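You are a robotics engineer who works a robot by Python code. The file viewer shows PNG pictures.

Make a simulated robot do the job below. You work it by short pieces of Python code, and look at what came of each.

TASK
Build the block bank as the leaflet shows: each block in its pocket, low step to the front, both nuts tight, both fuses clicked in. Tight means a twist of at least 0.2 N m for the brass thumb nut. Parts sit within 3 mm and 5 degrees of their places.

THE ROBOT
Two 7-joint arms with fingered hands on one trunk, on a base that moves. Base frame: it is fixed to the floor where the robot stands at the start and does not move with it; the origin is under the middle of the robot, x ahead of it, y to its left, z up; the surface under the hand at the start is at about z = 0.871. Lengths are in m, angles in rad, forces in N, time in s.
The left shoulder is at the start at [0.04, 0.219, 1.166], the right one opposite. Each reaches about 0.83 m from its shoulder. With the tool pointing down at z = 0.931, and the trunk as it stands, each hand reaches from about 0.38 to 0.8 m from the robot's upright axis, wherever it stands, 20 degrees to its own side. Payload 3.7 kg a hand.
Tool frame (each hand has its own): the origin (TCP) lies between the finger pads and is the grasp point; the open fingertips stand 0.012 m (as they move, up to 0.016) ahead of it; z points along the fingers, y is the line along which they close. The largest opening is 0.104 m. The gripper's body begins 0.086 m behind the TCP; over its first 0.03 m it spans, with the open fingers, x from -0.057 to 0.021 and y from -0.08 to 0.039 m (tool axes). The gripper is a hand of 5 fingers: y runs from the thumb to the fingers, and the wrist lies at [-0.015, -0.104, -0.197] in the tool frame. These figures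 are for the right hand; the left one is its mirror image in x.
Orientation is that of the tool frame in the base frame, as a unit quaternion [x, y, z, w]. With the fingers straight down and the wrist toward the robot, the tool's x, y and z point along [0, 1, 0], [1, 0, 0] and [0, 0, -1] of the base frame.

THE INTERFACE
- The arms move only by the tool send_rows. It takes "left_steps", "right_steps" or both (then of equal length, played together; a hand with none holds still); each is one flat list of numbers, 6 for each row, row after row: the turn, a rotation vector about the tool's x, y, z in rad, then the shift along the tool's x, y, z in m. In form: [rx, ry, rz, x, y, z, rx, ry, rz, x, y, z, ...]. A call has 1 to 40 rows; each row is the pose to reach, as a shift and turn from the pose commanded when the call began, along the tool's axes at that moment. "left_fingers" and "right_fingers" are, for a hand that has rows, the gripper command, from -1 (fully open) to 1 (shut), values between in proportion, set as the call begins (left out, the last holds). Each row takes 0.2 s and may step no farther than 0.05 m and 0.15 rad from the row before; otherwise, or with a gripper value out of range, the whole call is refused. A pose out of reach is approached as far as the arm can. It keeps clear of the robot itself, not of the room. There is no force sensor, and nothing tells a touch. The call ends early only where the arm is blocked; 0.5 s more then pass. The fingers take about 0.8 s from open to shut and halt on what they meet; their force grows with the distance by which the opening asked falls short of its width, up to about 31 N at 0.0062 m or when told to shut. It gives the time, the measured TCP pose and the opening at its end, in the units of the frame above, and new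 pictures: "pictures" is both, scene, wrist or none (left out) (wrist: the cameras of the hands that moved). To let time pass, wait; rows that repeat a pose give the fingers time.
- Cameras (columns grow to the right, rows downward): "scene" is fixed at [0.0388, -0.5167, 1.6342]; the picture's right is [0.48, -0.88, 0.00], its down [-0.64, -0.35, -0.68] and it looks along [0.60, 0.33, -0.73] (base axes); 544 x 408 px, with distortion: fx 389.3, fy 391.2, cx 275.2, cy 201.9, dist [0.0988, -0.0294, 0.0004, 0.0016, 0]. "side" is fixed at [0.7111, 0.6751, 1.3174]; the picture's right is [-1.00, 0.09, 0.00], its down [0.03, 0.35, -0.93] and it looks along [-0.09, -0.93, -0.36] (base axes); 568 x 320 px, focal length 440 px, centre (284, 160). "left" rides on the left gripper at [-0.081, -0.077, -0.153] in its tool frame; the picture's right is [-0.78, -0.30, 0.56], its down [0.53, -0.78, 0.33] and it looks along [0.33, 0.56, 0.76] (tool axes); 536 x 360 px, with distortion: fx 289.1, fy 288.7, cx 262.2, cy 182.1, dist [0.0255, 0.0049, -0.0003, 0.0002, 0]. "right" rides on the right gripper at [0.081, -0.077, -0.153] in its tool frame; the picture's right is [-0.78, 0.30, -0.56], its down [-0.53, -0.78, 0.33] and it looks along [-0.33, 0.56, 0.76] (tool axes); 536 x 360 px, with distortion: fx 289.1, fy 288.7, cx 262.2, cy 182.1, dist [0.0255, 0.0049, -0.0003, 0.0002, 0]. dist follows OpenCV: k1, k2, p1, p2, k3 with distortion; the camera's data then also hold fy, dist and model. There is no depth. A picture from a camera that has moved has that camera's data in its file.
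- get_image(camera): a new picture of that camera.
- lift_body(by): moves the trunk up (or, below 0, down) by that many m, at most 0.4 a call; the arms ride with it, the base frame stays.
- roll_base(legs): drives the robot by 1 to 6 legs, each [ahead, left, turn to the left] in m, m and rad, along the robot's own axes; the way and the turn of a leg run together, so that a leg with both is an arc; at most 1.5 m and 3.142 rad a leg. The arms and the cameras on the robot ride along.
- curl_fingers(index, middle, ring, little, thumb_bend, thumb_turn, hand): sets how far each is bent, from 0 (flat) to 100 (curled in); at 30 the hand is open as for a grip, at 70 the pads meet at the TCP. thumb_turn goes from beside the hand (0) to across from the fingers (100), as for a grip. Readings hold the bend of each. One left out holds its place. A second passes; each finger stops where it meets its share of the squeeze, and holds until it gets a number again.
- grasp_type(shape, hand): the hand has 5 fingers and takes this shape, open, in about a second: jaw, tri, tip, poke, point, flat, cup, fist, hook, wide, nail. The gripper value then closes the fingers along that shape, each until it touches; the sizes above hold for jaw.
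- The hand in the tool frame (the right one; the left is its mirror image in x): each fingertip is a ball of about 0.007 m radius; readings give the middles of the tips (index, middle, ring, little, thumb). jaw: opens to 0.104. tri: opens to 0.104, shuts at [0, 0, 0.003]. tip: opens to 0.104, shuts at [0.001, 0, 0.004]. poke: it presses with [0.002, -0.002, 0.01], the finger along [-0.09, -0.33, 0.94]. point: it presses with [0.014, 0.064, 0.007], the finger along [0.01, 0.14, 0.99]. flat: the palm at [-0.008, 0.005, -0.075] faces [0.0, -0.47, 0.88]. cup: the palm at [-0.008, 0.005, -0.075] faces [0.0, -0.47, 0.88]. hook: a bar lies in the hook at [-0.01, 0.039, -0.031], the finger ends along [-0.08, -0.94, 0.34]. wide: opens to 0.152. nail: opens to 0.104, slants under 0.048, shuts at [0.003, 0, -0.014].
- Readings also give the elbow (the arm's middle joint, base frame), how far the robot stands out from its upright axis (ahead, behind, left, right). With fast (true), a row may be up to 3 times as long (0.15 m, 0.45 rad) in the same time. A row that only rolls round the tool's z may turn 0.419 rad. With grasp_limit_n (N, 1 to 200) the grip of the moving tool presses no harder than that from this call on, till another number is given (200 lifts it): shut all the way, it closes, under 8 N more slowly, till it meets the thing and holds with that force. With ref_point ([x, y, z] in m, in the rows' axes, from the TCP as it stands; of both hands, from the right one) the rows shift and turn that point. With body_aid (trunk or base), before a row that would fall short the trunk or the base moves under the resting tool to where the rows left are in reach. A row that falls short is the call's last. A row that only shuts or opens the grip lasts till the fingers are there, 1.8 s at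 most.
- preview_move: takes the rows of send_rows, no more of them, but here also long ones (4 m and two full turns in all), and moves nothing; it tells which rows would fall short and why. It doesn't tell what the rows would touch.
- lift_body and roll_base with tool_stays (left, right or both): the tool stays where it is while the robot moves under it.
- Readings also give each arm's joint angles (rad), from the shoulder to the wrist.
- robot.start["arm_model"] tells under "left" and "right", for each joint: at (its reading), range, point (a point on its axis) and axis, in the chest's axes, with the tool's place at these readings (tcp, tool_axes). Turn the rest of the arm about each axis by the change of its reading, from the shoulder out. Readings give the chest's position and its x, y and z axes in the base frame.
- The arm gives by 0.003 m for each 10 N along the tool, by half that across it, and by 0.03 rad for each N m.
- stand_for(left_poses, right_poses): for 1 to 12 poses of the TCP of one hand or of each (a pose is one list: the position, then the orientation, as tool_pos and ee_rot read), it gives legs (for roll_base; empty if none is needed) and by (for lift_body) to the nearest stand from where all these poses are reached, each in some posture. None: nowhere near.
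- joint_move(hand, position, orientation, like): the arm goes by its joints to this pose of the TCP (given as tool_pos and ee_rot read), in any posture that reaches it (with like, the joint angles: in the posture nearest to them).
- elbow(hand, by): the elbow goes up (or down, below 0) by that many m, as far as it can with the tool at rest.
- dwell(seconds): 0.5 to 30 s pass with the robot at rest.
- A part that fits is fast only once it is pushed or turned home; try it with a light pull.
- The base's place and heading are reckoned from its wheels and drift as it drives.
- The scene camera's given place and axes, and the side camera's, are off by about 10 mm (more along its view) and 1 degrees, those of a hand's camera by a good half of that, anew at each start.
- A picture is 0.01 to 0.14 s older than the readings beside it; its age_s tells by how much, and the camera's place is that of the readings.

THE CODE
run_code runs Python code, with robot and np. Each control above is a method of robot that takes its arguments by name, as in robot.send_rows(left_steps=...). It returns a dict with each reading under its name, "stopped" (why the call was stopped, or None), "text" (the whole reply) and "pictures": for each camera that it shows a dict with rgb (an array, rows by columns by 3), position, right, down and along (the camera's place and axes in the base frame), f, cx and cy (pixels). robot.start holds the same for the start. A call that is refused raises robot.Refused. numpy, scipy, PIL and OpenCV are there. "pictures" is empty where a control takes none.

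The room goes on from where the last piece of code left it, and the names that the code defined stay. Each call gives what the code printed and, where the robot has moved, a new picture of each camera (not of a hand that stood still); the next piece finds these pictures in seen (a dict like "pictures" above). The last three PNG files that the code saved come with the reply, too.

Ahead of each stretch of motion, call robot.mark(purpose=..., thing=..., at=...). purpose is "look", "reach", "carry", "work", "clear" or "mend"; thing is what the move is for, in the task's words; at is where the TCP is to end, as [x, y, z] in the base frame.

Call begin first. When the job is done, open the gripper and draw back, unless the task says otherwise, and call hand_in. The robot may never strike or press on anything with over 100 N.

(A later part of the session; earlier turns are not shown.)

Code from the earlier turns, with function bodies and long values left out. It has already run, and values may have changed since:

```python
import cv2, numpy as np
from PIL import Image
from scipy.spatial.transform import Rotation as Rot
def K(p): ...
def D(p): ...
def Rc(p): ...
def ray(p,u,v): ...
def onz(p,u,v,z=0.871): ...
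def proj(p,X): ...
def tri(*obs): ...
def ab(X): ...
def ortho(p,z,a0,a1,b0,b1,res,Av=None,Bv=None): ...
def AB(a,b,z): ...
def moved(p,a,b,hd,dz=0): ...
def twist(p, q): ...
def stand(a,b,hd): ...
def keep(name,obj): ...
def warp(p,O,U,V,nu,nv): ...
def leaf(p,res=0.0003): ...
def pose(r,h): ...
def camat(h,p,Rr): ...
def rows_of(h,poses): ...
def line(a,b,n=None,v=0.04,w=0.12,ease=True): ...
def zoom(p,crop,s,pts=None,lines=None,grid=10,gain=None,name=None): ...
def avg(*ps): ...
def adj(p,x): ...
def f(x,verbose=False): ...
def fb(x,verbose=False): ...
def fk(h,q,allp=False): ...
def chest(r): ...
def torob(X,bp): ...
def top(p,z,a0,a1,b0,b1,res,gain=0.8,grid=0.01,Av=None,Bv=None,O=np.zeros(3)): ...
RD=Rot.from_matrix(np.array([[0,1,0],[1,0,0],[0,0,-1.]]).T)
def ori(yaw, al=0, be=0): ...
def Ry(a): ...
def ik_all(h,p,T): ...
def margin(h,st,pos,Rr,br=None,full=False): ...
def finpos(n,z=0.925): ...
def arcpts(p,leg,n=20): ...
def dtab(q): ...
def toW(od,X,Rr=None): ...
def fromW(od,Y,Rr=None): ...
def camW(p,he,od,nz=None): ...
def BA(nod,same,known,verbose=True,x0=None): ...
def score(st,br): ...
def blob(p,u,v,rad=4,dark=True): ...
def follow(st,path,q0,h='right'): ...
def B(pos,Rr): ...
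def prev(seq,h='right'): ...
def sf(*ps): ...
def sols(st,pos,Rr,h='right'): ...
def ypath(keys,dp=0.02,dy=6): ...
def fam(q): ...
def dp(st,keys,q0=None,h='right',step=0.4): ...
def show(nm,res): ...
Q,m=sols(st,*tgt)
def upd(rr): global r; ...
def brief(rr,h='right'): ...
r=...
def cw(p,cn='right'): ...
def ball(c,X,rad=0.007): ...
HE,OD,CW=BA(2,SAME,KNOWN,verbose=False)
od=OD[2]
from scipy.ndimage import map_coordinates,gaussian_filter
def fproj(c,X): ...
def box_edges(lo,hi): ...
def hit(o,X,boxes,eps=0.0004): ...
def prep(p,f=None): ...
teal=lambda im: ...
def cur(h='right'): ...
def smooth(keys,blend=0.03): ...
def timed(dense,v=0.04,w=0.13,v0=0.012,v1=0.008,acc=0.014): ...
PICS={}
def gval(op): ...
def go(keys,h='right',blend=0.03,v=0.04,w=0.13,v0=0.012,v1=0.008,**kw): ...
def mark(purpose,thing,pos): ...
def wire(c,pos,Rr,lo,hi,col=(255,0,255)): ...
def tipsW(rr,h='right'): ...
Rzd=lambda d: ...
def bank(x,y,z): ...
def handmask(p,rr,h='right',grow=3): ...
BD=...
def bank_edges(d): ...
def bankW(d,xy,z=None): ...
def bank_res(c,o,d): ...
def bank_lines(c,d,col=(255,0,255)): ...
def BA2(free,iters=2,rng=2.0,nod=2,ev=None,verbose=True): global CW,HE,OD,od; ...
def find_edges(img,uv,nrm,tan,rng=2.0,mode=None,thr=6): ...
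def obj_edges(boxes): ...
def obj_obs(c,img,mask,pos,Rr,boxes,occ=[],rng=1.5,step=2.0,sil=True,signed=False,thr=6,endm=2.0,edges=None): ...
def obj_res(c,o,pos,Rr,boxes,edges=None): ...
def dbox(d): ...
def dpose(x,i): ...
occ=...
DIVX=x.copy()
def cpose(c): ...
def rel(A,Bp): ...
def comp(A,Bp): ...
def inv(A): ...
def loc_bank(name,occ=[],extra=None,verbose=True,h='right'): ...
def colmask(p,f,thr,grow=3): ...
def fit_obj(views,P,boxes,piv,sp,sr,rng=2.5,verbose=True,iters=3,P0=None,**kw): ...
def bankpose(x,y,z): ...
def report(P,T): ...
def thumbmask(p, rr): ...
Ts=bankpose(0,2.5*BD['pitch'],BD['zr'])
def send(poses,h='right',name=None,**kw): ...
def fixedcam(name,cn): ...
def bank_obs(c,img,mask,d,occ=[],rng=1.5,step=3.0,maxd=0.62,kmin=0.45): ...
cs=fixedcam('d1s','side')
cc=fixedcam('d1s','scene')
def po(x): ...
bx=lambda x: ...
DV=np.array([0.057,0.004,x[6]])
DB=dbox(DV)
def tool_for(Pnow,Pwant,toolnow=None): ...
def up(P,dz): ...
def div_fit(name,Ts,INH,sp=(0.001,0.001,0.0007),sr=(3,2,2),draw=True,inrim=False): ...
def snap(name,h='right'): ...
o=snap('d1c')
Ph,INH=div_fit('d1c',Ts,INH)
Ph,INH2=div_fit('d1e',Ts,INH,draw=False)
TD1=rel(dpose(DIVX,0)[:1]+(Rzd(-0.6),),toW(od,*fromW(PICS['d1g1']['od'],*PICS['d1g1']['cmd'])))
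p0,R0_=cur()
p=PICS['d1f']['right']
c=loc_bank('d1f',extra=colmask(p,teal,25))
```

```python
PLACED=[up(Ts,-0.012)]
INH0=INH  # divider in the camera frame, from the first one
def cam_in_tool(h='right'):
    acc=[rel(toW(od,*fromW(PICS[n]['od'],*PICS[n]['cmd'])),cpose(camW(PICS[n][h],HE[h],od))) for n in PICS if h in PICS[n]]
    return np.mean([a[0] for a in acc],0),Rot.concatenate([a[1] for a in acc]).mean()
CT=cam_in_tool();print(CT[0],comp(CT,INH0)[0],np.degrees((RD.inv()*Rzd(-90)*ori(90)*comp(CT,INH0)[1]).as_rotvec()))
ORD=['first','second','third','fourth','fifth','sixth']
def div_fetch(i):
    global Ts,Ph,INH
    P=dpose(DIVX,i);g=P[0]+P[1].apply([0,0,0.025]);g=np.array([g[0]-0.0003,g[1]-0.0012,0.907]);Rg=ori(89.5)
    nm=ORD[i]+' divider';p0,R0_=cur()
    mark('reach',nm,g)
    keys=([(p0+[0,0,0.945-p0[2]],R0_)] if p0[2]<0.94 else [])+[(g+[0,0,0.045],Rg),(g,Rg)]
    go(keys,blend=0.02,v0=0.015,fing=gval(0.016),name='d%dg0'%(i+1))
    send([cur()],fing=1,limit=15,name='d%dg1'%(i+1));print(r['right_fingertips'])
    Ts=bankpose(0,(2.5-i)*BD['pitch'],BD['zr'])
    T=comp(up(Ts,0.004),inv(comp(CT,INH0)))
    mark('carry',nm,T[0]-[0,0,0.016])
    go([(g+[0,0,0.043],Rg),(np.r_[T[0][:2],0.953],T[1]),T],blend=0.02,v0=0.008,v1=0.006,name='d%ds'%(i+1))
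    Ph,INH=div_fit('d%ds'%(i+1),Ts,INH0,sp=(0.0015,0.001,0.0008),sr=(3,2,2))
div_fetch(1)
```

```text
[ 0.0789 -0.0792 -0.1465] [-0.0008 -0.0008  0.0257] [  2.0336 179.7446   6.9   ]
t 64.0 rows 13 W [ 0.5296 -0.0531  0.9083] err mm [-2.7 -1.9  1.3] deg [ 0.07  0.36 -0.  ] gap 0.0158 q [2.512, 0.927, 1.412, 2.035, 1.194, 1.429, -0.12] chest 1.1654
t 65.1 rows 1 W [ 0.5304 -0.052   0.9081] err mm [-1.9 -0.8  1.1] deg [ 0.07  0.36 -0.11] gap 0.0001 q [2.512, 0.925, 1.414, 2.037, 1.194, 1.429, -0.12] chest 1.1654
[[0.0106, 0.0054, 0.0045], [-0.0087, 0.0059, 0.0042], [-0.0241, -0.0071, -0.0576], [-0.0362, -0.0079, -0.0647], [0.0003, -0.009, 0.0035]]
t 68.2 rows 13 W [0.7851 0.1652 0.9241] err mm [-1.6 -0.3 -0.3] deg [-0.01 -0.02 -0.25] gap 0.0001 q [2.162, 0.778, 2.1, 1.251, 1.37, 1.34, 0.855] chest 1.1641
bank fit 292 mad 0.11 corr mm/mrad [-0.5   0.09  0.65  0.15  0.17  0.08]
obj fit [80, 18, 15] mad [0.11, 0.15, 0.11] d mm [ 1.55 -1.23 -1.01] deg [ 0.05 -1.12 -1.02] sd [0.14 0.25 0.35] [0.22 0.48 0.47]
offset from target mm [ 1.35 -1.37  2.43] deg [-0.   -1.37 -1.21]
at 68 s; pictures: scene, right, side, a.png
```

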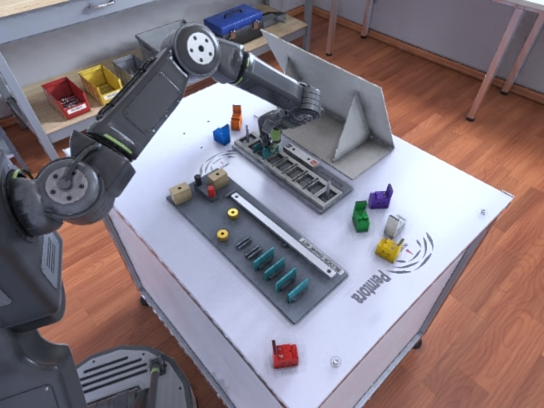

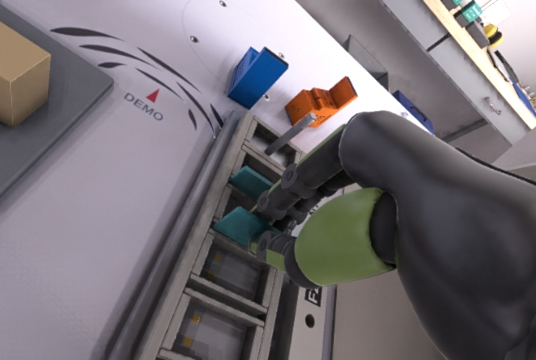

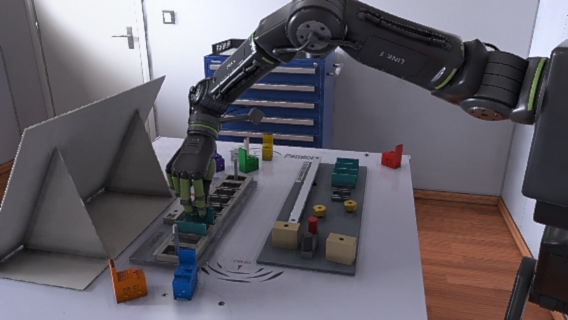

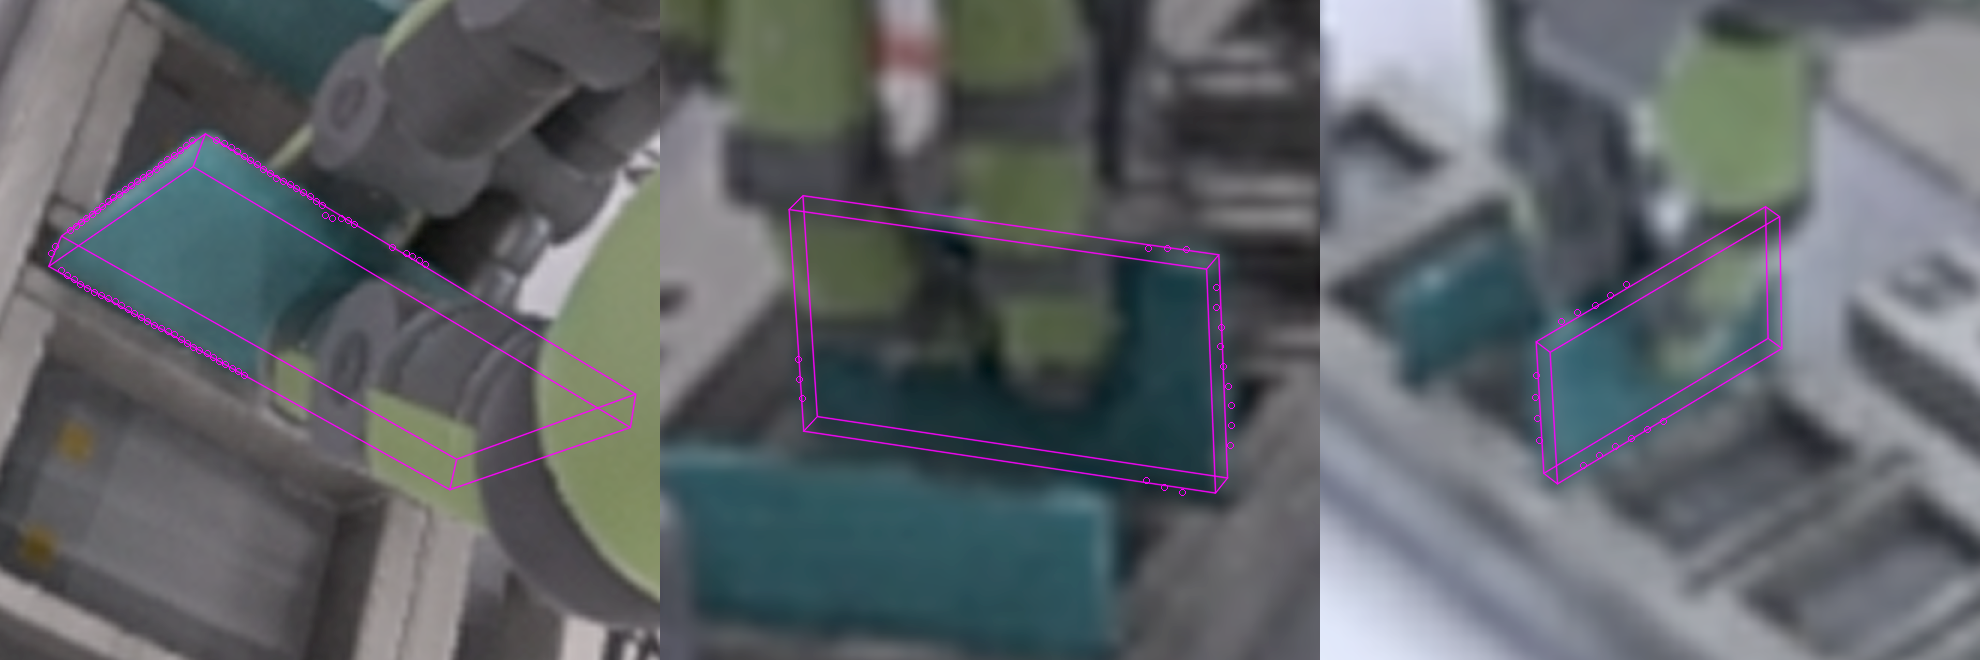

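```python
def inh_prior(i):
    """height and level from the grasp picture, lean as for the first divider"""
    cg=cw(PICS['d%dg1'%(i+1)]['right']);c1=cw(PICS['d1g1']['right'])
    ti=rel(toW(od,*fromW(PICS['d%dg1'%(i+1)]['od'],*PICS['d%dg1'%(i+1)]['cmd'])),cpose(cg))
    Pi=(np.r_[(dpose(DIVX,i)[0]+dpose(DIVX,i)[1].apply([0,0,0.025]))[:2],0.9137-DV[2]],Rzd(-0.6))
    A0=rel(cpose(cg),Pi);d=rel(INH0,A0);print('grasp vs first: mm',np.round(d[0]*1000,2),'deg',np.round(np.degrees(d[1].as_rotvec()),2))
    return d
d0=inh_prior(0);d1=inh_prior(1)
def inh_i(i):
    d=inh_prior(i);dd=d[0]-d0[0];return comp(INH0,(np.array([dd[0],0,dd[2]]),Rot.identity()))
Ph,INH=div_fit('d2s',Ts,inh_i(1),sp=(0.001,0.001,0.0005),sr=(3,0.4,2))
Image.fromarray(np.hstack([np.array(zoom(PICS[n]['right'],(200,190,300,270),8,gain=0.7)) for n in('d1a','d2s')])).save('b.png')
```

```text
grasp vs first: mm [-2.08  0.83  0.24] deg [ 4.42  0.14 -1.7 ]
grasp vs first: mm [ 0.86  3.08 -0.56] deg [ 4.34  0.03 -1.38]
grasp vs first: mm [ 0.86  3.08 -0.56] deg [ 4.34  0.03 -1.38]
bank fit 292 mad 0.11 corr mm/mrad [-0.5   0.09  0.65  0.15  0.17  0.08]
obj fit [77, 18, 15] mad [0.11, 0.12, 0.12] d mm [-1.31 -1.1  -0.43] deg [-0.02 -0.63 -0.8 ] sd [0.13 0.23 0.32] [0.23 0.45 0.46]
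offset from target mm [ 1.23 -1.27  2.21] deg [-0.08 -0.88 -0.99]
at 68 s; pictures: a.png, b.png
```

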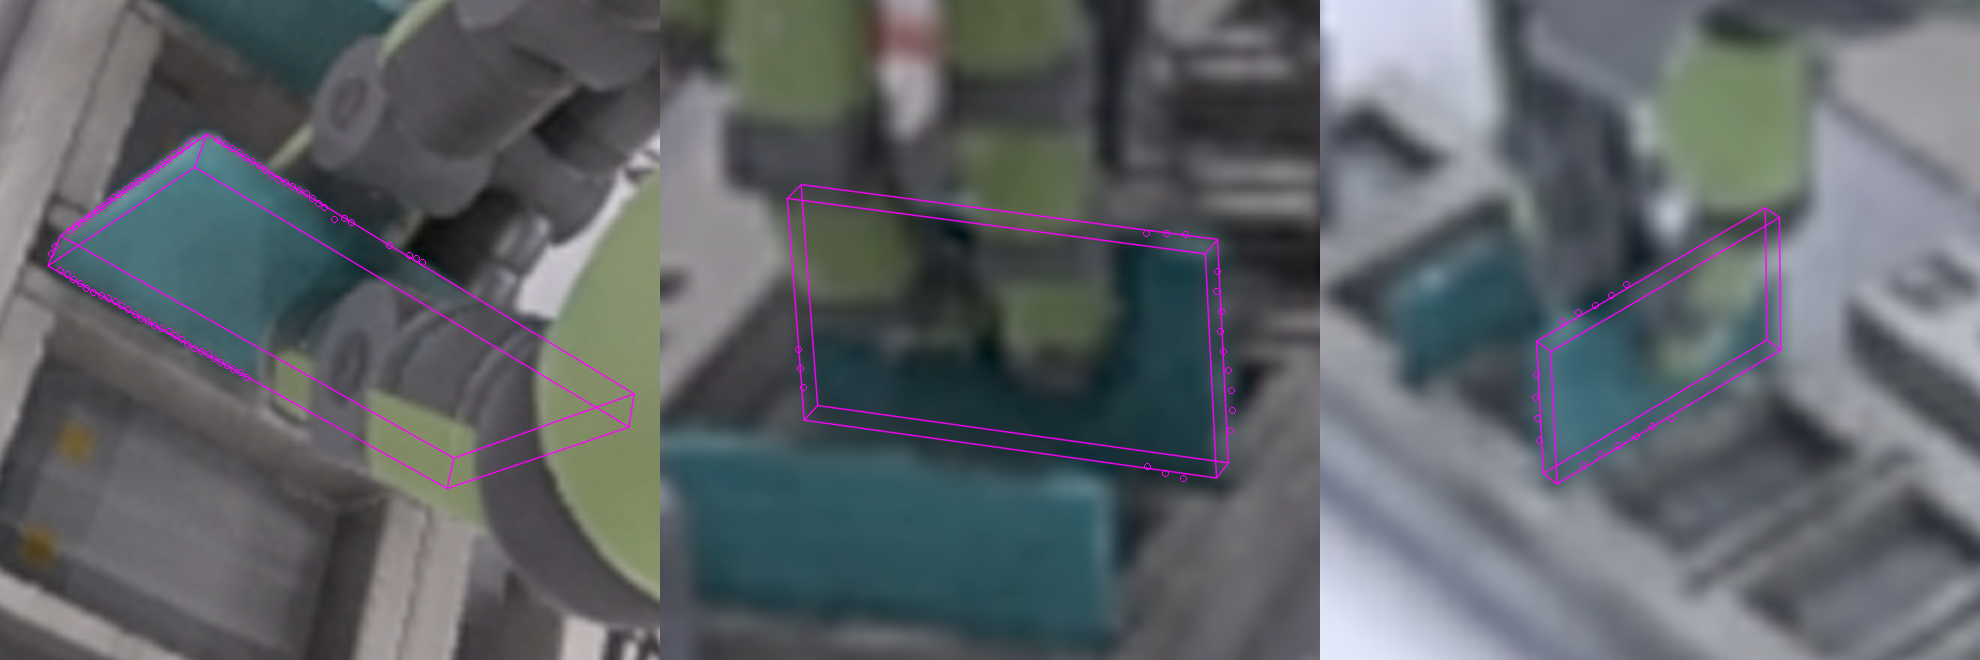

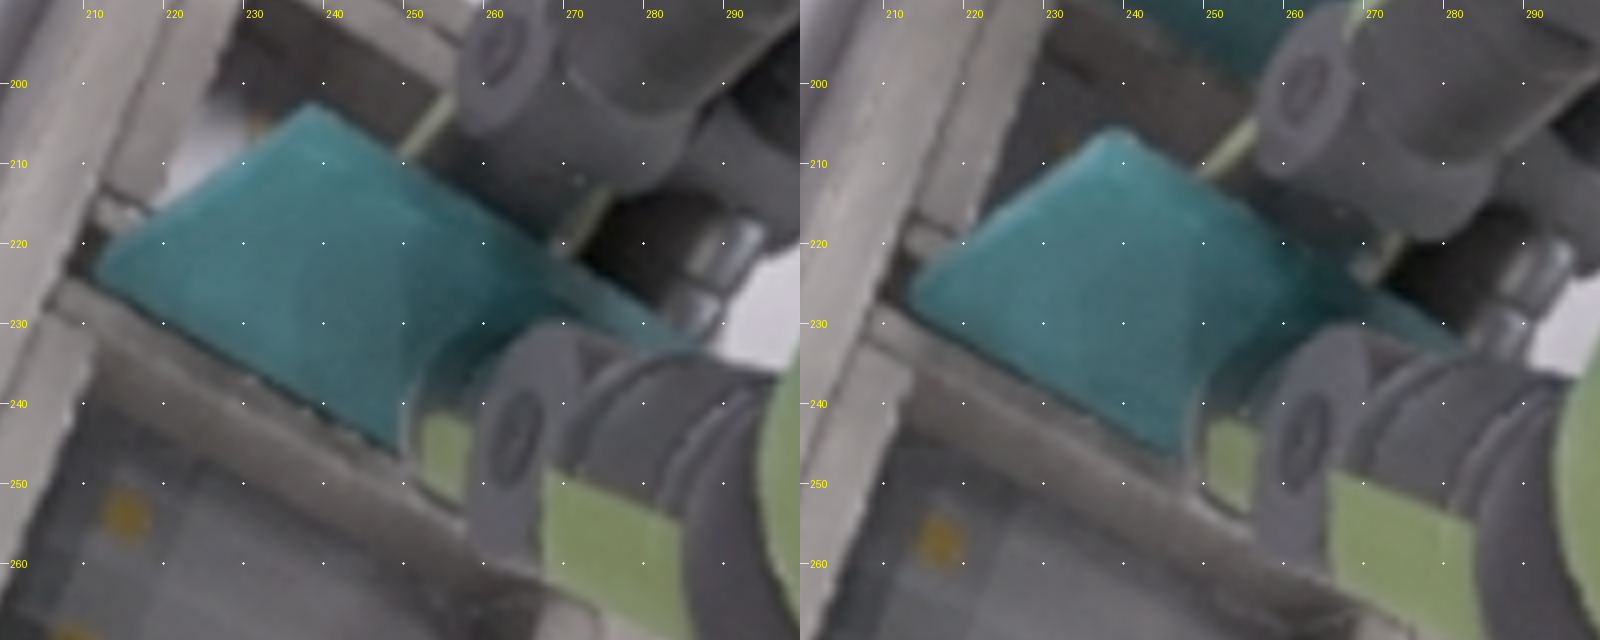

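```python
def fixlevel(Ph,Ts,k=0.5):
    d,Rr=rel(Ts,Ph);rv=Rr.as_rotvec();rv[1]*=k;return comp(Ts,(d,Rot.from_rotvec(rv)))
go([tool_for(fixlevel(Ph,Ts),up(Ts,0.0013))],v=0.006,w=0.04,name='d2a')
Ph,INH=div_fit('d2a',Ts,INH,sp=(0.0005,0.0005,0.0004),sr=(1,0.4,1))
```

```text
t 68.9 rows 1 W [0.7848 0.1655 0.923 ] err mm [-0.9 -1.2 -0.5] deg [ 0.08 -0.01 -0.08] gap 0.0001 q [2.155, 0.787, 2.105, 1.234, 1.36, 1.356, 0.857] chest 1.1641
bank fit 300 mad 0.11 corr mm/mrad [-0.05  0.01  0.09 -1.02  0.18  0.45]
obj fit [77, 19, 16] mad [0.1, 0.3, 0.14] d mm [ 0.56 -0.17  0.22] deg [-0.13 -0.    1.3 ] sd [0.12 0.21 0.27] [0.22 0.3  0.44]
offset from target mm [ 0.96 -1.2   1.91] deg [ 0.06 -0.36  1.32]
at 69 s; pictures: scene, side, a.png
```

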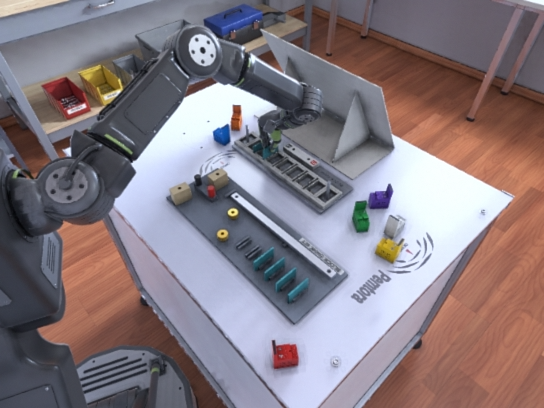

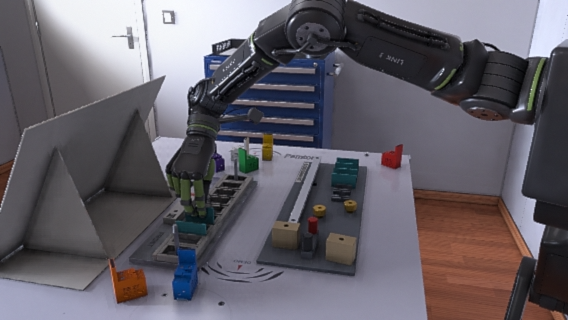

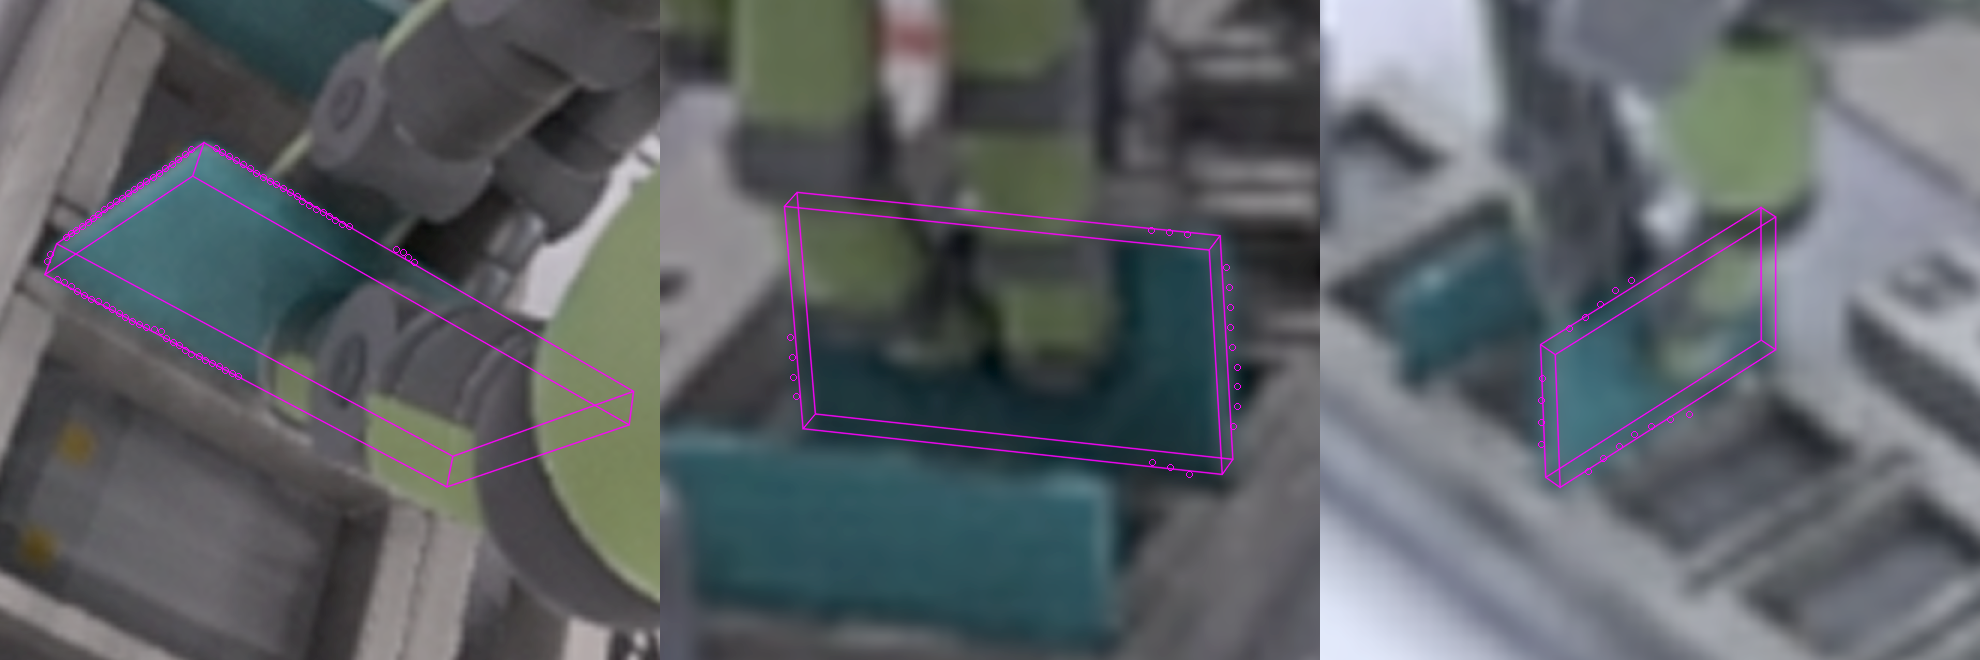

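```python
CAMV={}
prevc=None
for n in('d1s','d1a','d1b','d1d','d1e','d1f','d2s','d2a'):
    p=PICS[n]['right'];c=loc_bank(n,extra=colmask(p,teal,25),verbose=False);CAMV[n]=c
    Tc=toW(od,*fromW(PICS[n]['od'],*PICS[n]['cmd']));Tv=comp(cpose(c),inv(CT));Tg=comp(cpose(cw(p)),inv(CT));Tr=toW(od,*pose(PICS[n]['r'],'right'))
    print(n,'cmd',Tc[0],'vis-cmd',np.round((Tv[0]-Tc[0])*1000,2),np.round(np.degrees((Tv[1]*Tc[1].inv()).as_rotvec()),2),'camdata-cmd',np.round((Tg[0]-Tc[0])*1000,2),'read-cmd',np.round((Tr[0]-Tc[0])*1000,2),PICS[n]['r']['right_fingertips'][0],PICS[n]['r']['right_fingertips'][1],PICS[n]['r']['right_fingertips'][4])
Image.fromarray(np.vstack([np.hstack([np.array(zoom(PICS[n]['right'],(200,190,300,260),8,gain=0.7)) for n in('d2s','d2a')]),np.hstack([np.array(zoom(np.repeat(np.clip(PICS[n]['right']['rgb'].mean(2)*2-30,0,255).astype(np.uint8)[...,None],3,2),(200,190,300,260),8)) for n in('d2s','d2a')])])).save('b.png')
```

```text
d1s cmd [0.7879 0.2066 0.93  ] vis-cmd [-0.83 -0.56 -0.98] [0.03 0.16 0.11] camdata-cmd [-1.29 -0.83 -1.21] read-cmd [-1.39 -0.09 -1.3 ] [0.0079, 0.0048, 0.004] [-0.0087, 0.0057, 0.0043] [-0.0005, -0.0082, 0.0017]
d1a cmd [0.7881 0.2058 0.9236] vis-cmd [ 0.11 -1.65  0.19] [-0.22 -0.11  0.13] camdata-cmd [ 0.06 -1.65 -0.56] read-cmd [0.45 0.19 0.23] [0.0079, 0.0048, 0.004] [-0.0087, 0.0057, 0.0043] [-0.0007, -0.0081, 0.0023]
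d1b cmd [0.7868 0.2067 0.922 ] vis-cmd [-0.82 -0.99 -0.27] [ 0.04  0.07 -0.13] camdata-cmd [-0.96 -0.72 -0.31] read-cmd [-2.29 -0.7   0.77] [0.0079, 0.0048, 0.004] [-0.0087, 0.0057, 0.0043] [-0.0007, -0.0081, 0.0023]
d1d cmd [0.7876 0.2065 0.917 ] vis-cmd [-0.19 -0.38  0.45] [ 0.05  0.01 -0.11] camdata-cmd [-0.34  1.29  1.06] read-cmd [-0.83 -1.12  0.27] [0.0079, 0.0048, 0.004] [-0.0087, 0.0057, 0.0043] [-0.0007, -0.0081, 0.0023]
d1e cmd [0.7876 0.2065 0.908 ] vis-cmd [-0.09 -0.79  1.56] [ 0.14 -0.04 -0.12] camdata-cmd [0.42 0.12 1.45] read-cmd [-1.64 -0.84  1.97] [0.0079, 0.0048, 0.004] [-0.0087, 0.0057, 0.0043] [-0.0007, -0.0081, 0.0023]
d1f cmd [0.7876 0.2065 0.943 ] vis-cmd [-1.23 -1.13 -1.14] [ 0.04  0.09 -0.16] camdata-cmd [-0.61 -0.93 -0.37] read-cmd [-0.9  -1.25 -0.23] [0.0091, 0.0155, 0.0045] [-0.0095, 0.0154, 0.0043] [0.0, -0.0151, 0.0031]
d2s cmd [0.7866 0.1655 0.9244] vis-cmd [-0.75 -0.12 -0.58] [-0.06 -0.25 -0.19] camdata-cmd [-0.22 -0.24 -1.23] read-cmd [-1.56 -0.29 -0.26] [0.0079, 0.0037, 0.0047] [-0.0095, 0.0042, 0.0043] [0.0003, -0.009, 0.0035]
d2a cmd [0.7856 0.1667 0.9235] vis-cmd [-0.33 -1.2  -0.18] [ 0.13 -0.17 -0.17] camdata-cmd [-0.21 -1.11 -0.16] read-cmd [-0.86 -1.18 -0.46] [0.0078, 0.0043, 0.0053] [-0.0095, 0.0042, 0.0043] [-0.0015, -0.0081, 0.0024]
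at 69 s; pictures: b.png
```

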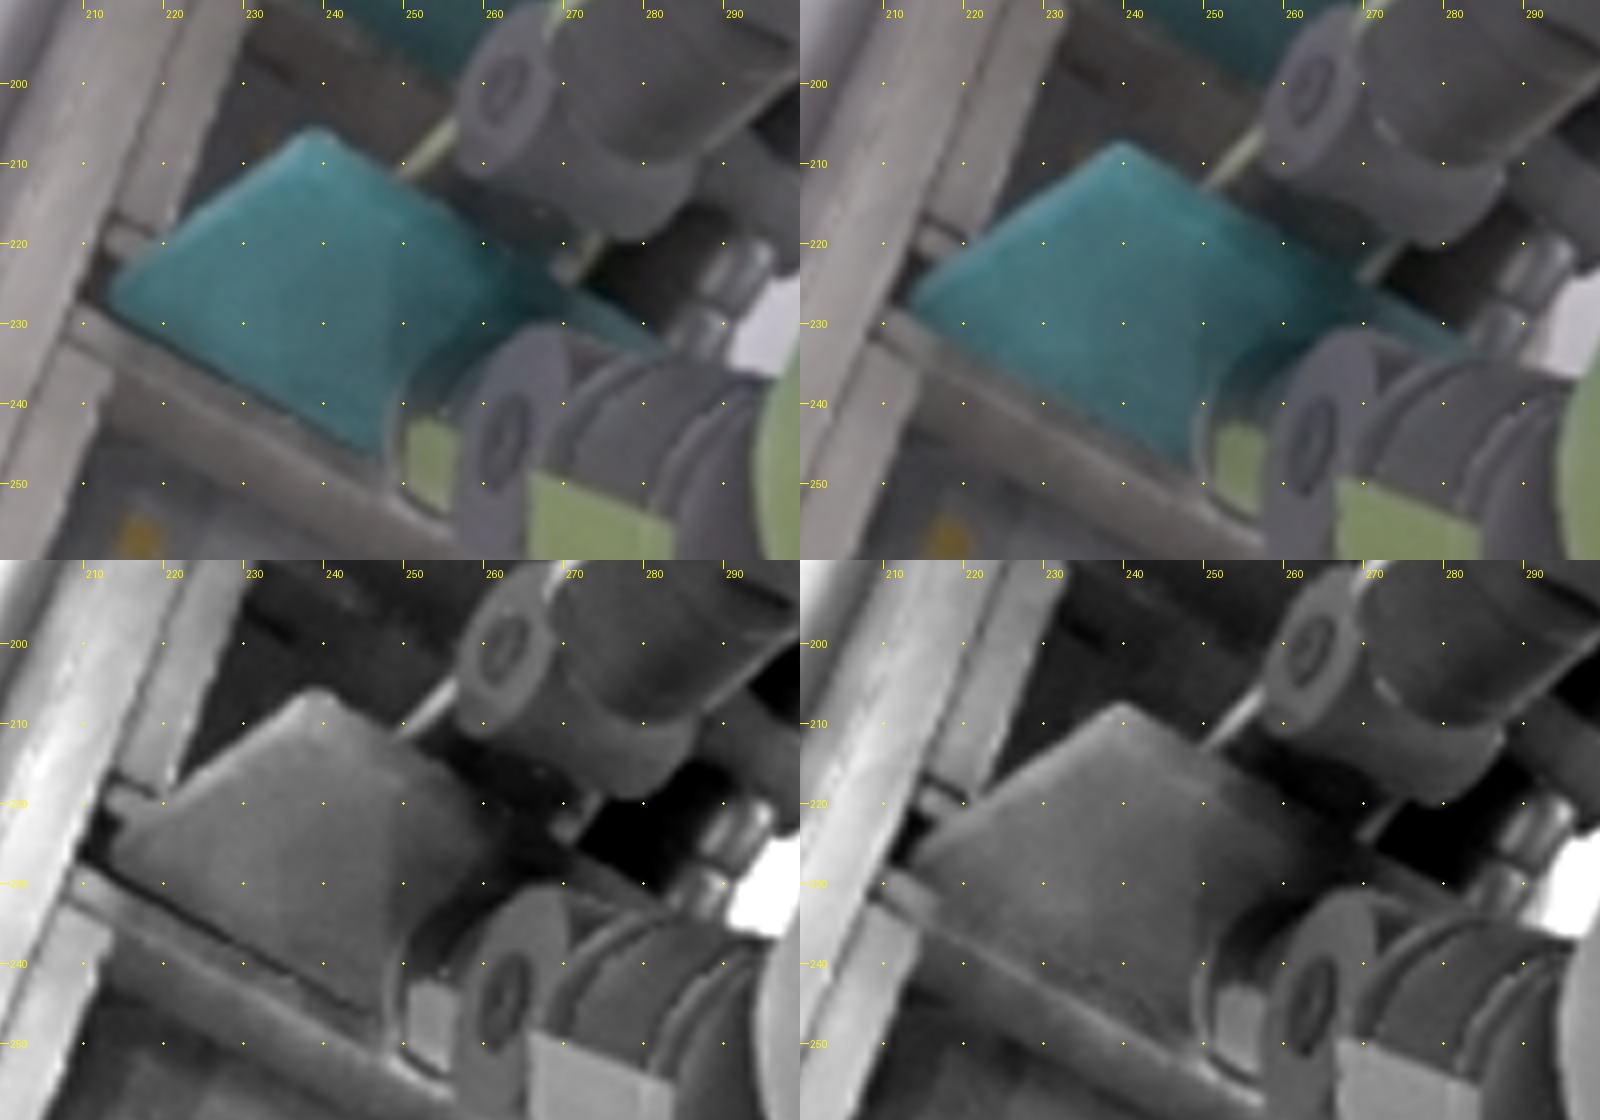

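```python
# floor depth: junction of the pocket's front wall with the floor, and of the left wall
def edge_z(c,img,xy0,xy1,zs,n=25):
    out=[]
    for z in zs:
        t=np.linspace(0.1,0.9,n)[:,None];X=bankW(BD,np.array(xy0)*(1-t)+np.array(xy1)*t,z);uv=fproj(c,X)
        out.append(map_coordinates(img[...,0],[uv[:,1],uv[:,0]],order=3,prefilter=False).mean())
    return np.array(out)
import matplotlib;matplotlib.use('Agg');import matplotlib.pyplot as plt
fig,ax=plt.subplots(1,3,figsize=(16,5));zs=BD['zr']+np.arange(-0.02,0.004,0.0002)
for n,pks in(('d1s',(1,2)),('d1f',(1,2)),('d2s',(0,1))):
    c=CAMV[n];img=prep(c,lambda im:im.mean(2))
    for k in pks:
        y=k*BD['pitch'];ax[0].plot((zs-BD['zr'])*1000,edge_z(c,img,(BD['pl'],y-0.012),(BD['pl'],y+0.004),zs),label=n+str(k))
        ax[1].plot((zs-BD['zr'])*1000,edge_z(c,img,(-0.015,y+BD['pw']),(0.01,y+BD['pw']),zs))
    y=(pks[1]-0.5)*BD['pitch'];ax[2].plot((zs-BD['zr'])*1000,edge_z(c,img,(BD['sl'],y-0.002),(BD['sl'],y-0.001),zs))
for a in ax:a.grid();a.set_xticks(range(-20,4,2))
ax[0].legend();plt.tight_layout();plt.savefig('a.png');plt.close()
# seated first divider: top edges only
Q=up(bankpose(0,2.5*BD['pitch'],BD['zr']),-0.012)
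occ=[(*bankpose(0,0,0),[-0.037,-0.179,0.87],[0.037,0.179,BD['zr']])]
V=[(CAMV[n],prep(CAMV[n]),handmask(PICS[n]['right'],PICS[n]['r'],grow=1),occ) for n in('d1f','d2s','d2a')]
cs=fixedcam('d2g0','side');cc=fixedcam('d2g0','scene');V+=[(cs,prep(cs),None,occ),(cc,prep(cc),None,occ)]
Qf,O=fit_obj(V,Q,DB,[0,0,0.005],[0.001,0.0003,0.003],[3,0.3,0.5],rng=1.5,step=1.2,sil=False);print('top above rim',(Qf[0][2]+DV[2]-BD['zr'])*1000)
Image.fromarray(np.hstack([np.array(zoom(cs,(170,212,215,245),16,lines=wire(cs,*Qf,*DB[0]),gain=0.6)),np.array(zoom(CAMV['d2s'],(220,155,286,203),11,lines=wire(CAMV['d2s'],*Qf,*DB[0]),gain=0.7))])).save('b.png')
```

```text
Traceback (most recent call last):
  File "code60", line 9, in <module>
    import matplotlib;matplotlib.use('Agg');import matplotlib.pyplot as plt
    ^^^^^^^^^^^^^^^^^
ModuleNotFoundError: No module named 'matplotlib'
at 69 s; pictures: none, as the robot has not moved
```

```python
zs=BD['zr']+np.arange(-0.02,0.004,0.0002)
def peaks(v):
    g=np.gradient(v);i=[k for k in range(1,len(g)-1) if abs(g[k])>=abs(g[k-1]) and abs(g[k])>abs(g[k+1]) and abs(g[k])>0.6]
    return [(round(float((zs[k]-BD['zr'])*1000),1),round(float(g[k]),1)) for k in i]
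for n,pks in(('d1s',(1,2)),('d1f',(1,2)),('d2s',(0,1))):
    c=CAMV[n];img=prep(c,lambda im:im.mean(2))
    for k in pks:
        y=k*BD['pitch'];print(n,k,'front',peaks(edge_z(c,img,(BD['pl'],y-0.012),(BD['pl'],y+0.004),zs)),'left',peaks(edge_z(c,img,(-0.015,y+BD['pw']),(0.01,y+BD['pw']),zs)))
    y=(pks[1]-0.5)*BD['pitch'];print('  slot',peaks(edge_z(c,img,(BD['sl'],y-0.002),(BD['sl'],y-0.001),zs)))
    print('  outer',peaks(edge_z(c,img,(-BD['ro'],0.05),(-BD['ro'],0.12),zs)))
Q=up(bankpose(0,2.5*BD['pitch'],BD['zr']),-0.012)
occ=[(*bankpose(0,0,0),[-0.037,-0.179,0.87],[0.037,0.179,BD['zr']])]
V=[(CAMV[n],prep(CAMV[n]),handmask(PICS[n]['right'],PICS[n]['r'],grow=1),occ) for n in('d1f','d2s','d2a')]
cs=fixedcam('d2g0','side');cc=fixedcam('d2g0','scene');V+=[(cs,prep(cs),None,occ),(cc,prep(cc),None,occ)]
Qf,O=fit_obj(V,Q,DB,[0,0,0.005],[0.001,0.0003,0.003],[3,0.3,0.5],rng=1.5,step=1.2,sil=False);print('top above rim',(Qf[0][2]+DV[2]-BD['zr'])*1000)
Image.fromarray(np.hstack([np.array(zoom(cs,(170,212,215,245),16,lines=wire(cs,*Qf,*DB[0]),gain=0.6)),np.array(zoom(CAMV['d2s'],(220,155,286,203),11,lines=wire(CAMV['d2s'],*Qf,*DB[0]),gain=0.7))])).save('b.png')
```

```text
d1s 1 front [(-19.6, -2.1), (-16.6, -1.2), (-14.4, -1.4), (-11.0, -2.2), (-0.0, 5.9), (1.6, -1.3), (2.6, 0.8)] left [(-10.8, 0.9), (0.4, 1.9)]
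d1s 2 front [(-19.4, -1.2), (-15.8, -0.7), (-11.2, -1.5), (-0.0, 6.3)] left [(-10.8, 0.9), (-0.6, 1.8), (2.4, -0.6)]
  slot [(-18.0, 1.0), (-5.6, -3.4), (-3.0, -3.4), (-0.2, 8.7)]
  outer [(-12.2, 1.5), (-0.4, 1.2)]
d1f 1 front [(-17.4, -0.7), (-14.4, -0.7), (-11.2, -1.3), (-0.2, 3.9), (0.4, 3.7)] left [(-11.0, 0.6), (0.6, 2.7)]
d1f 2 front [(-19.2, -0.8), (-14.4, -0.7), (-11.2, -1.3), (0.2, 6.1)] left [(-10.6, 0.9), (-1.2, 1.1), (1.8, -1.3)]
  slot [(-17.2, 3.4), (-13.2, 0.9), (-5.6, -4.5), (0.2, 9.3), (2.8, 1.7)]
  outer [(-12.0, 1.6), (-0.2, 1.2)]
d2s 0 front [(-18.2, -2.1), (-15.6, -0.6), (-13.8, -0.7), (-11.0, -1.3), (0.4, 4.7), (2.0, -1.9), (2.6, 0.7)] left [(-10.8, 0.7), (0.4, 2.4)]
d2s 1 front [(-17.4, -0.8), (-14.2, -1.0), (-10.8, -1.8), (0.2, 6.7)] left [(-10.6, 0.9), (-0.8, 1.4), (1.8, -2.2)]
  slot [(-17.0, 2.8), (-14.2, 2.3), (-11.4, 0.9), (-2.4, -4.8), (0.2, 10.2), (2.4, 2.0)]
  outer [(-12.2, 1.3), (-10.6, 1.3), (0.4, 0.8)]
obj fit [65, 60, 58, 60, 0] mad [0.21, 0.2, 0.23, 0.44] d mm [-0.81 -1.35  2.24] deg [-1.71  1.02 -0.05] sd [0.18 0.43 0.15] [0.92 0.38 0.31]
top above rim 22.459071780643548
at 69 s; pictures: b.png
```

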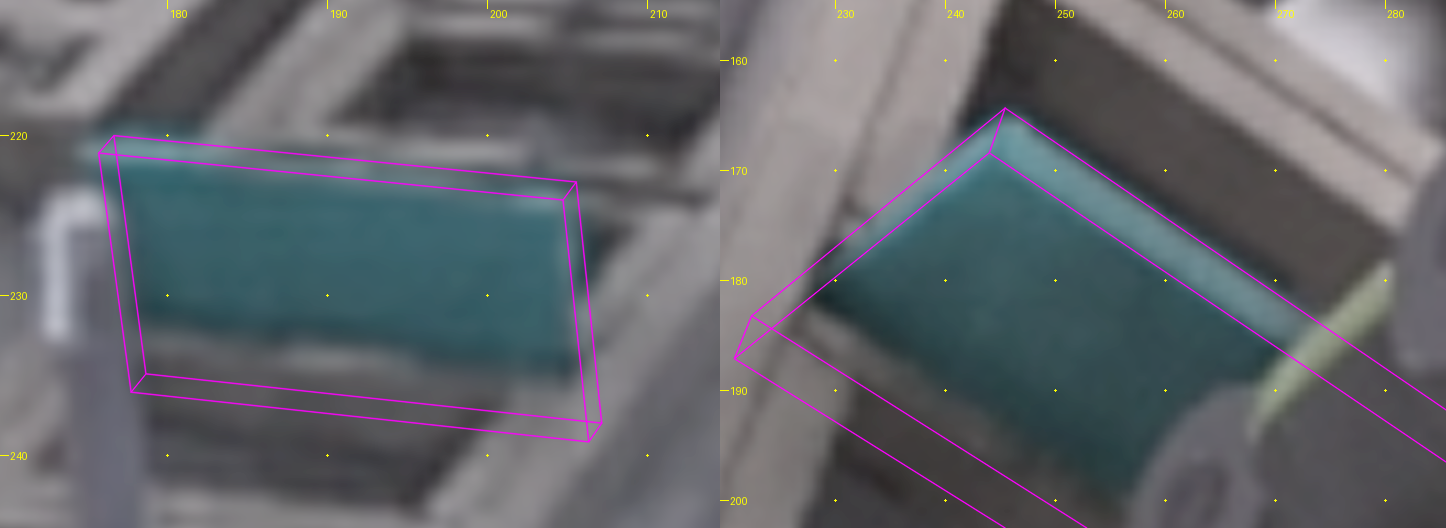

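```python
DV=np.array([0.057,0.004,0.0335]);DB=dbox(DV)
sh=(np.array([0,0.0003,-0.0007]),Rot.identity());INH0=comp(INH0,sh);INH=comp(INH,sh);Ph=comp(Ph,sh)
PLACED=[up(bankpose(0,2.5*BD['pitch'],BD['zr']),-0.0115)]
ERR=np.array([-0.0005,-0.0008,-0.0003])
def arm_err(c,h='right'): return comp(cpose(c),inv(CT))[0]-cur(h)[0]
e=arm_err(CAMV['d2a']);print(e)
d,Rr=rel(Ts,Ph);Pn=comp(Ts,(d+0.6*(ERR-e),Rot.from_rotvec(np.radians([0,-0.2,1.0]))));report(Pn,Ts)
go([tool_for(Pn,up(Ts,0.0016))],v=0.006,w=0.04,name='d2b')
Ph,INH=div_fit('d2b',Ts,INH,sp=(0.0007,0.0007,0.0004),sr=(1.5,0.4,1.5))
def gapview(n,name='b.png'):
    p=PICS[n]['right'];Image.fromarray(np.hstack([np.array(zoom(p,(200,195,275,260),11,gain=0.7)),np.array(zoom(np.repeat(np.clip(p['rgb'].mean(2)*2-30,0,255).astype(np.uint8)[...,None],3,2),(200,195,275,260),11))])).save(name)
gapview('d2b')
```

```text
[-0.0003 -0.0012 -0.0002]
offset from target mm [ 0.85 -0.66  1.14] deg [ 0.  -0.2  1. ]
t 69.5 rows 1 W [0.7831 0.1671 0.9232] err mm [-1.8 -0.3 -0.7] deg [ 0.08 -0.18 -0.  ] gap 0.0001 q [2.159, 0.78, 2.105, 1.248, 1.368, 1.347, 0.86] chest 1.1641
bank fit 292 mad 0.12 corr mm/mrad [-0.88 -1.39 -0.15 -1.15  0.43  0.76]
obj fit [81, 19, 16] mad [0.13, 0.17, 0.2] d mm [-0.39 -0.38  0.14] deg [ 1.28 -0.61  0.71] sd [0.12 0.21 0.28] [0.21 0.42 0.43]
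offset from target mm [-0.49  0.37  1.34] deg [ 1.24 -0.88  1.24]
at 70 s; pictures: scene, side, a.png, b.png
```

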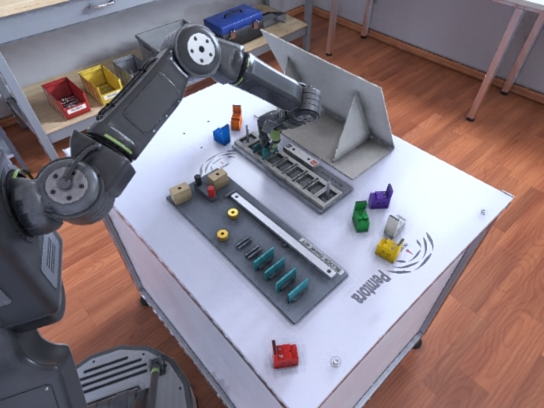

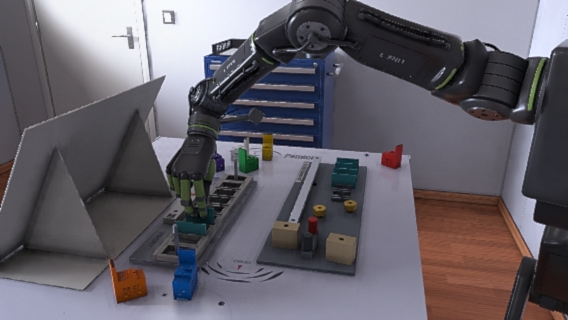

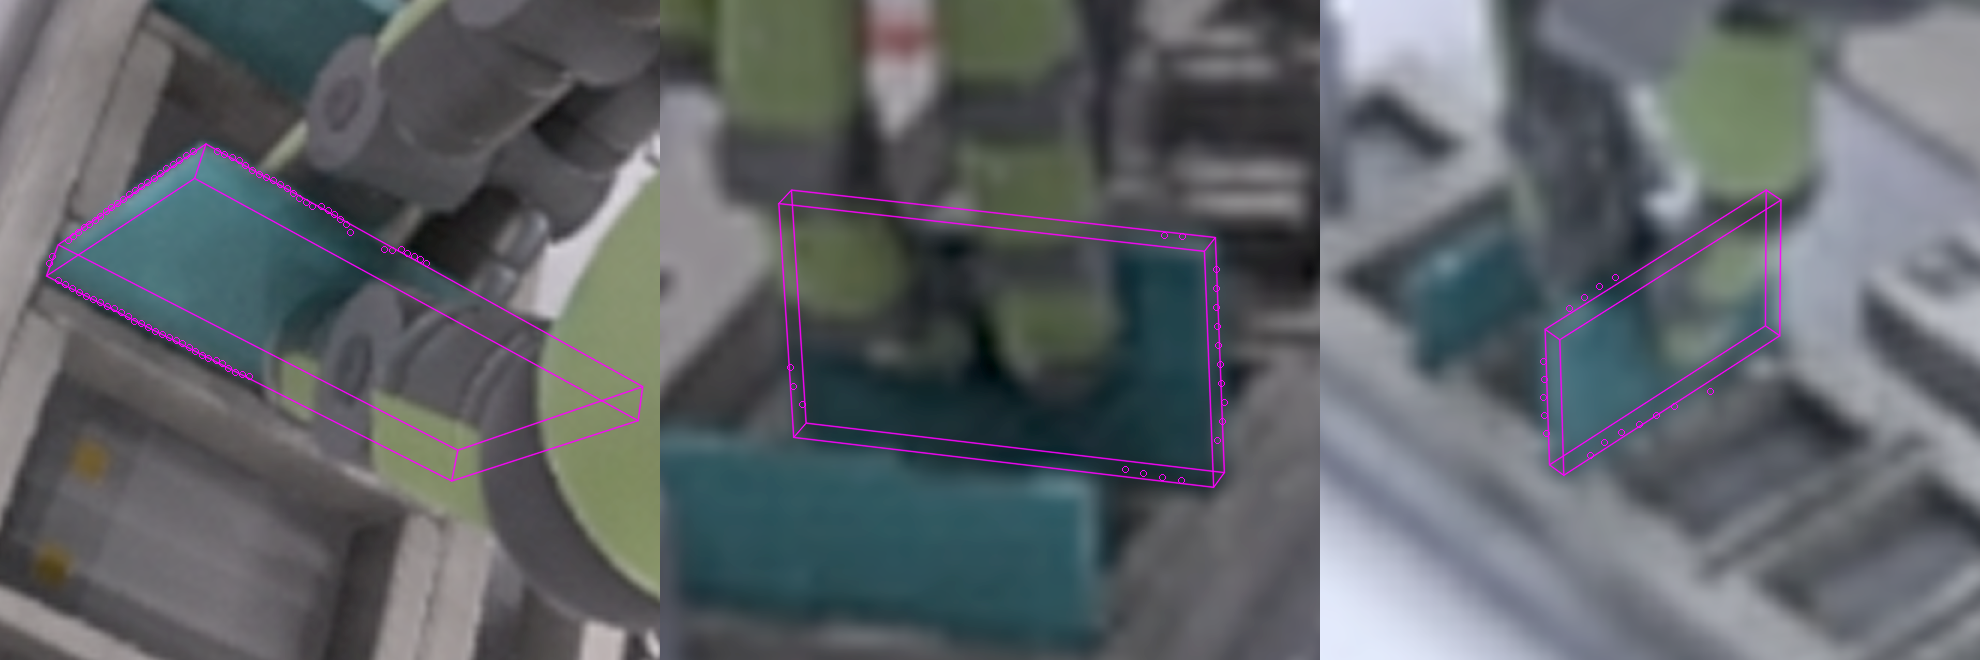

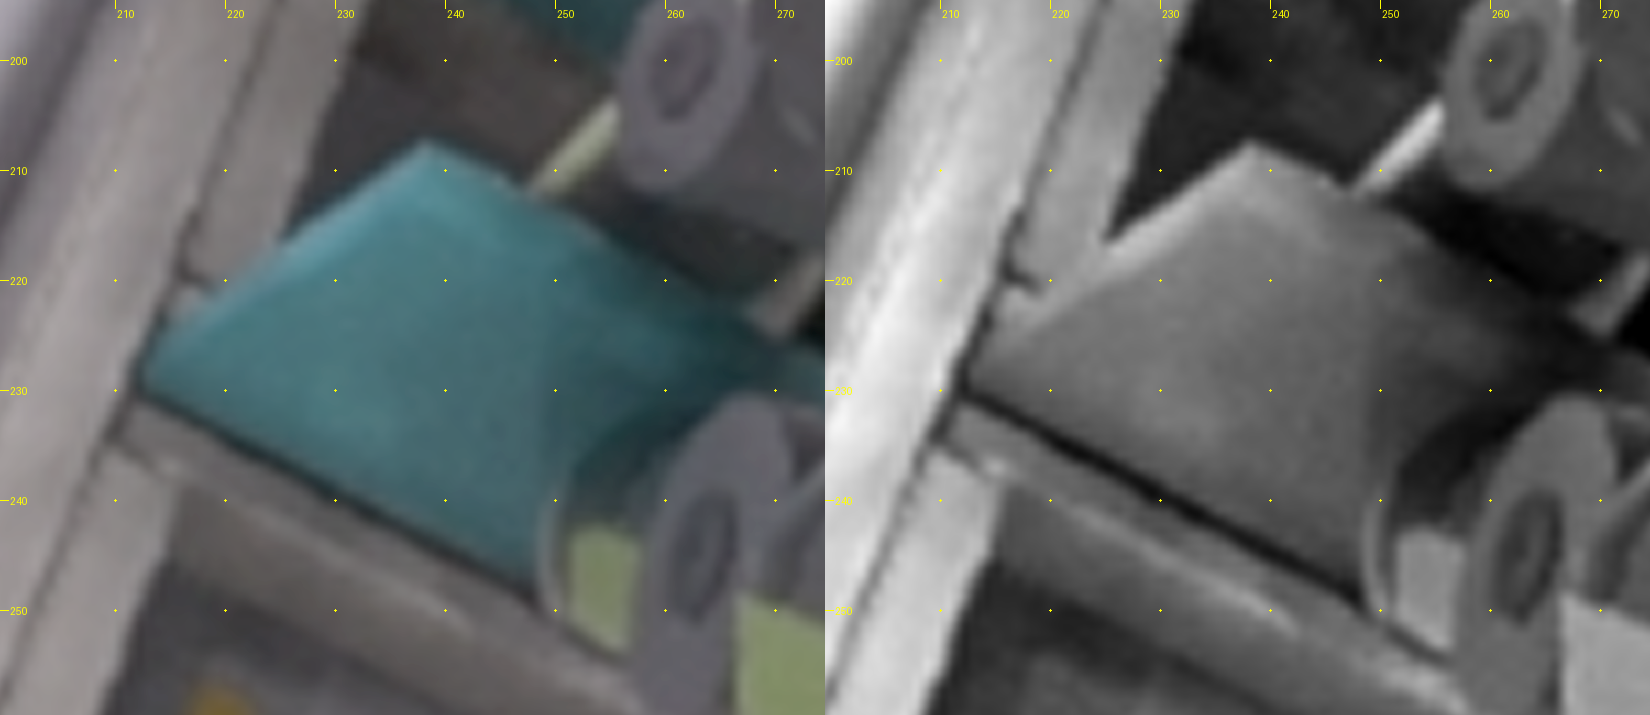

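```python
def insert_rows(Pn,Ts,zs):
    return [tool_for(Pn,up(Ts,z)) for z in zs]
Pn=comp(Ts,(np.array([-0.0004,0.0002,0.0013]),Rot.from_rotvec(np.radians([0.6,-0.4,0.8]))))
send(insert_rows(Pn,Ts,[0.0009,-0.0003,-0.002,-0.0042]),name='d2c')
Ph,INH2=div_fit('d2c',Ts,INH,sp=(0.001,0.001,0.002),sr=(3,2,2));gapview('d2c')
```

```text
t 70.7 rows 4 W [0.7834 0.1677 0.9195] err mm [-2.1  0.2  1.1] deg [0.12 0.07 0.02] gap 0.0001 q [2.142, 0.78, 2.114, 1.241, 1.37, 1.337, 0.881] chest 1.1644
bank fit 282 mad 0.12 corr mm/mrad [ 0.05 -1.42 -1.17  0.11  1.4  -1.  ]
obj fit [52, 15, 9] mad [0.1, 0.11, 0.03] d mm [ 0.16  0.24 -0.55] deg [-1.28 -4.06 -0.49] sd [0.15 0.27 0.55] [1.52 0.86 0.64]
offset from target mm [ 0.59  0.27 -2.66] deg [-0.68 -4.31 -0.17]
at 71 s; pictures: scene, right, side, a.png, b.png
```

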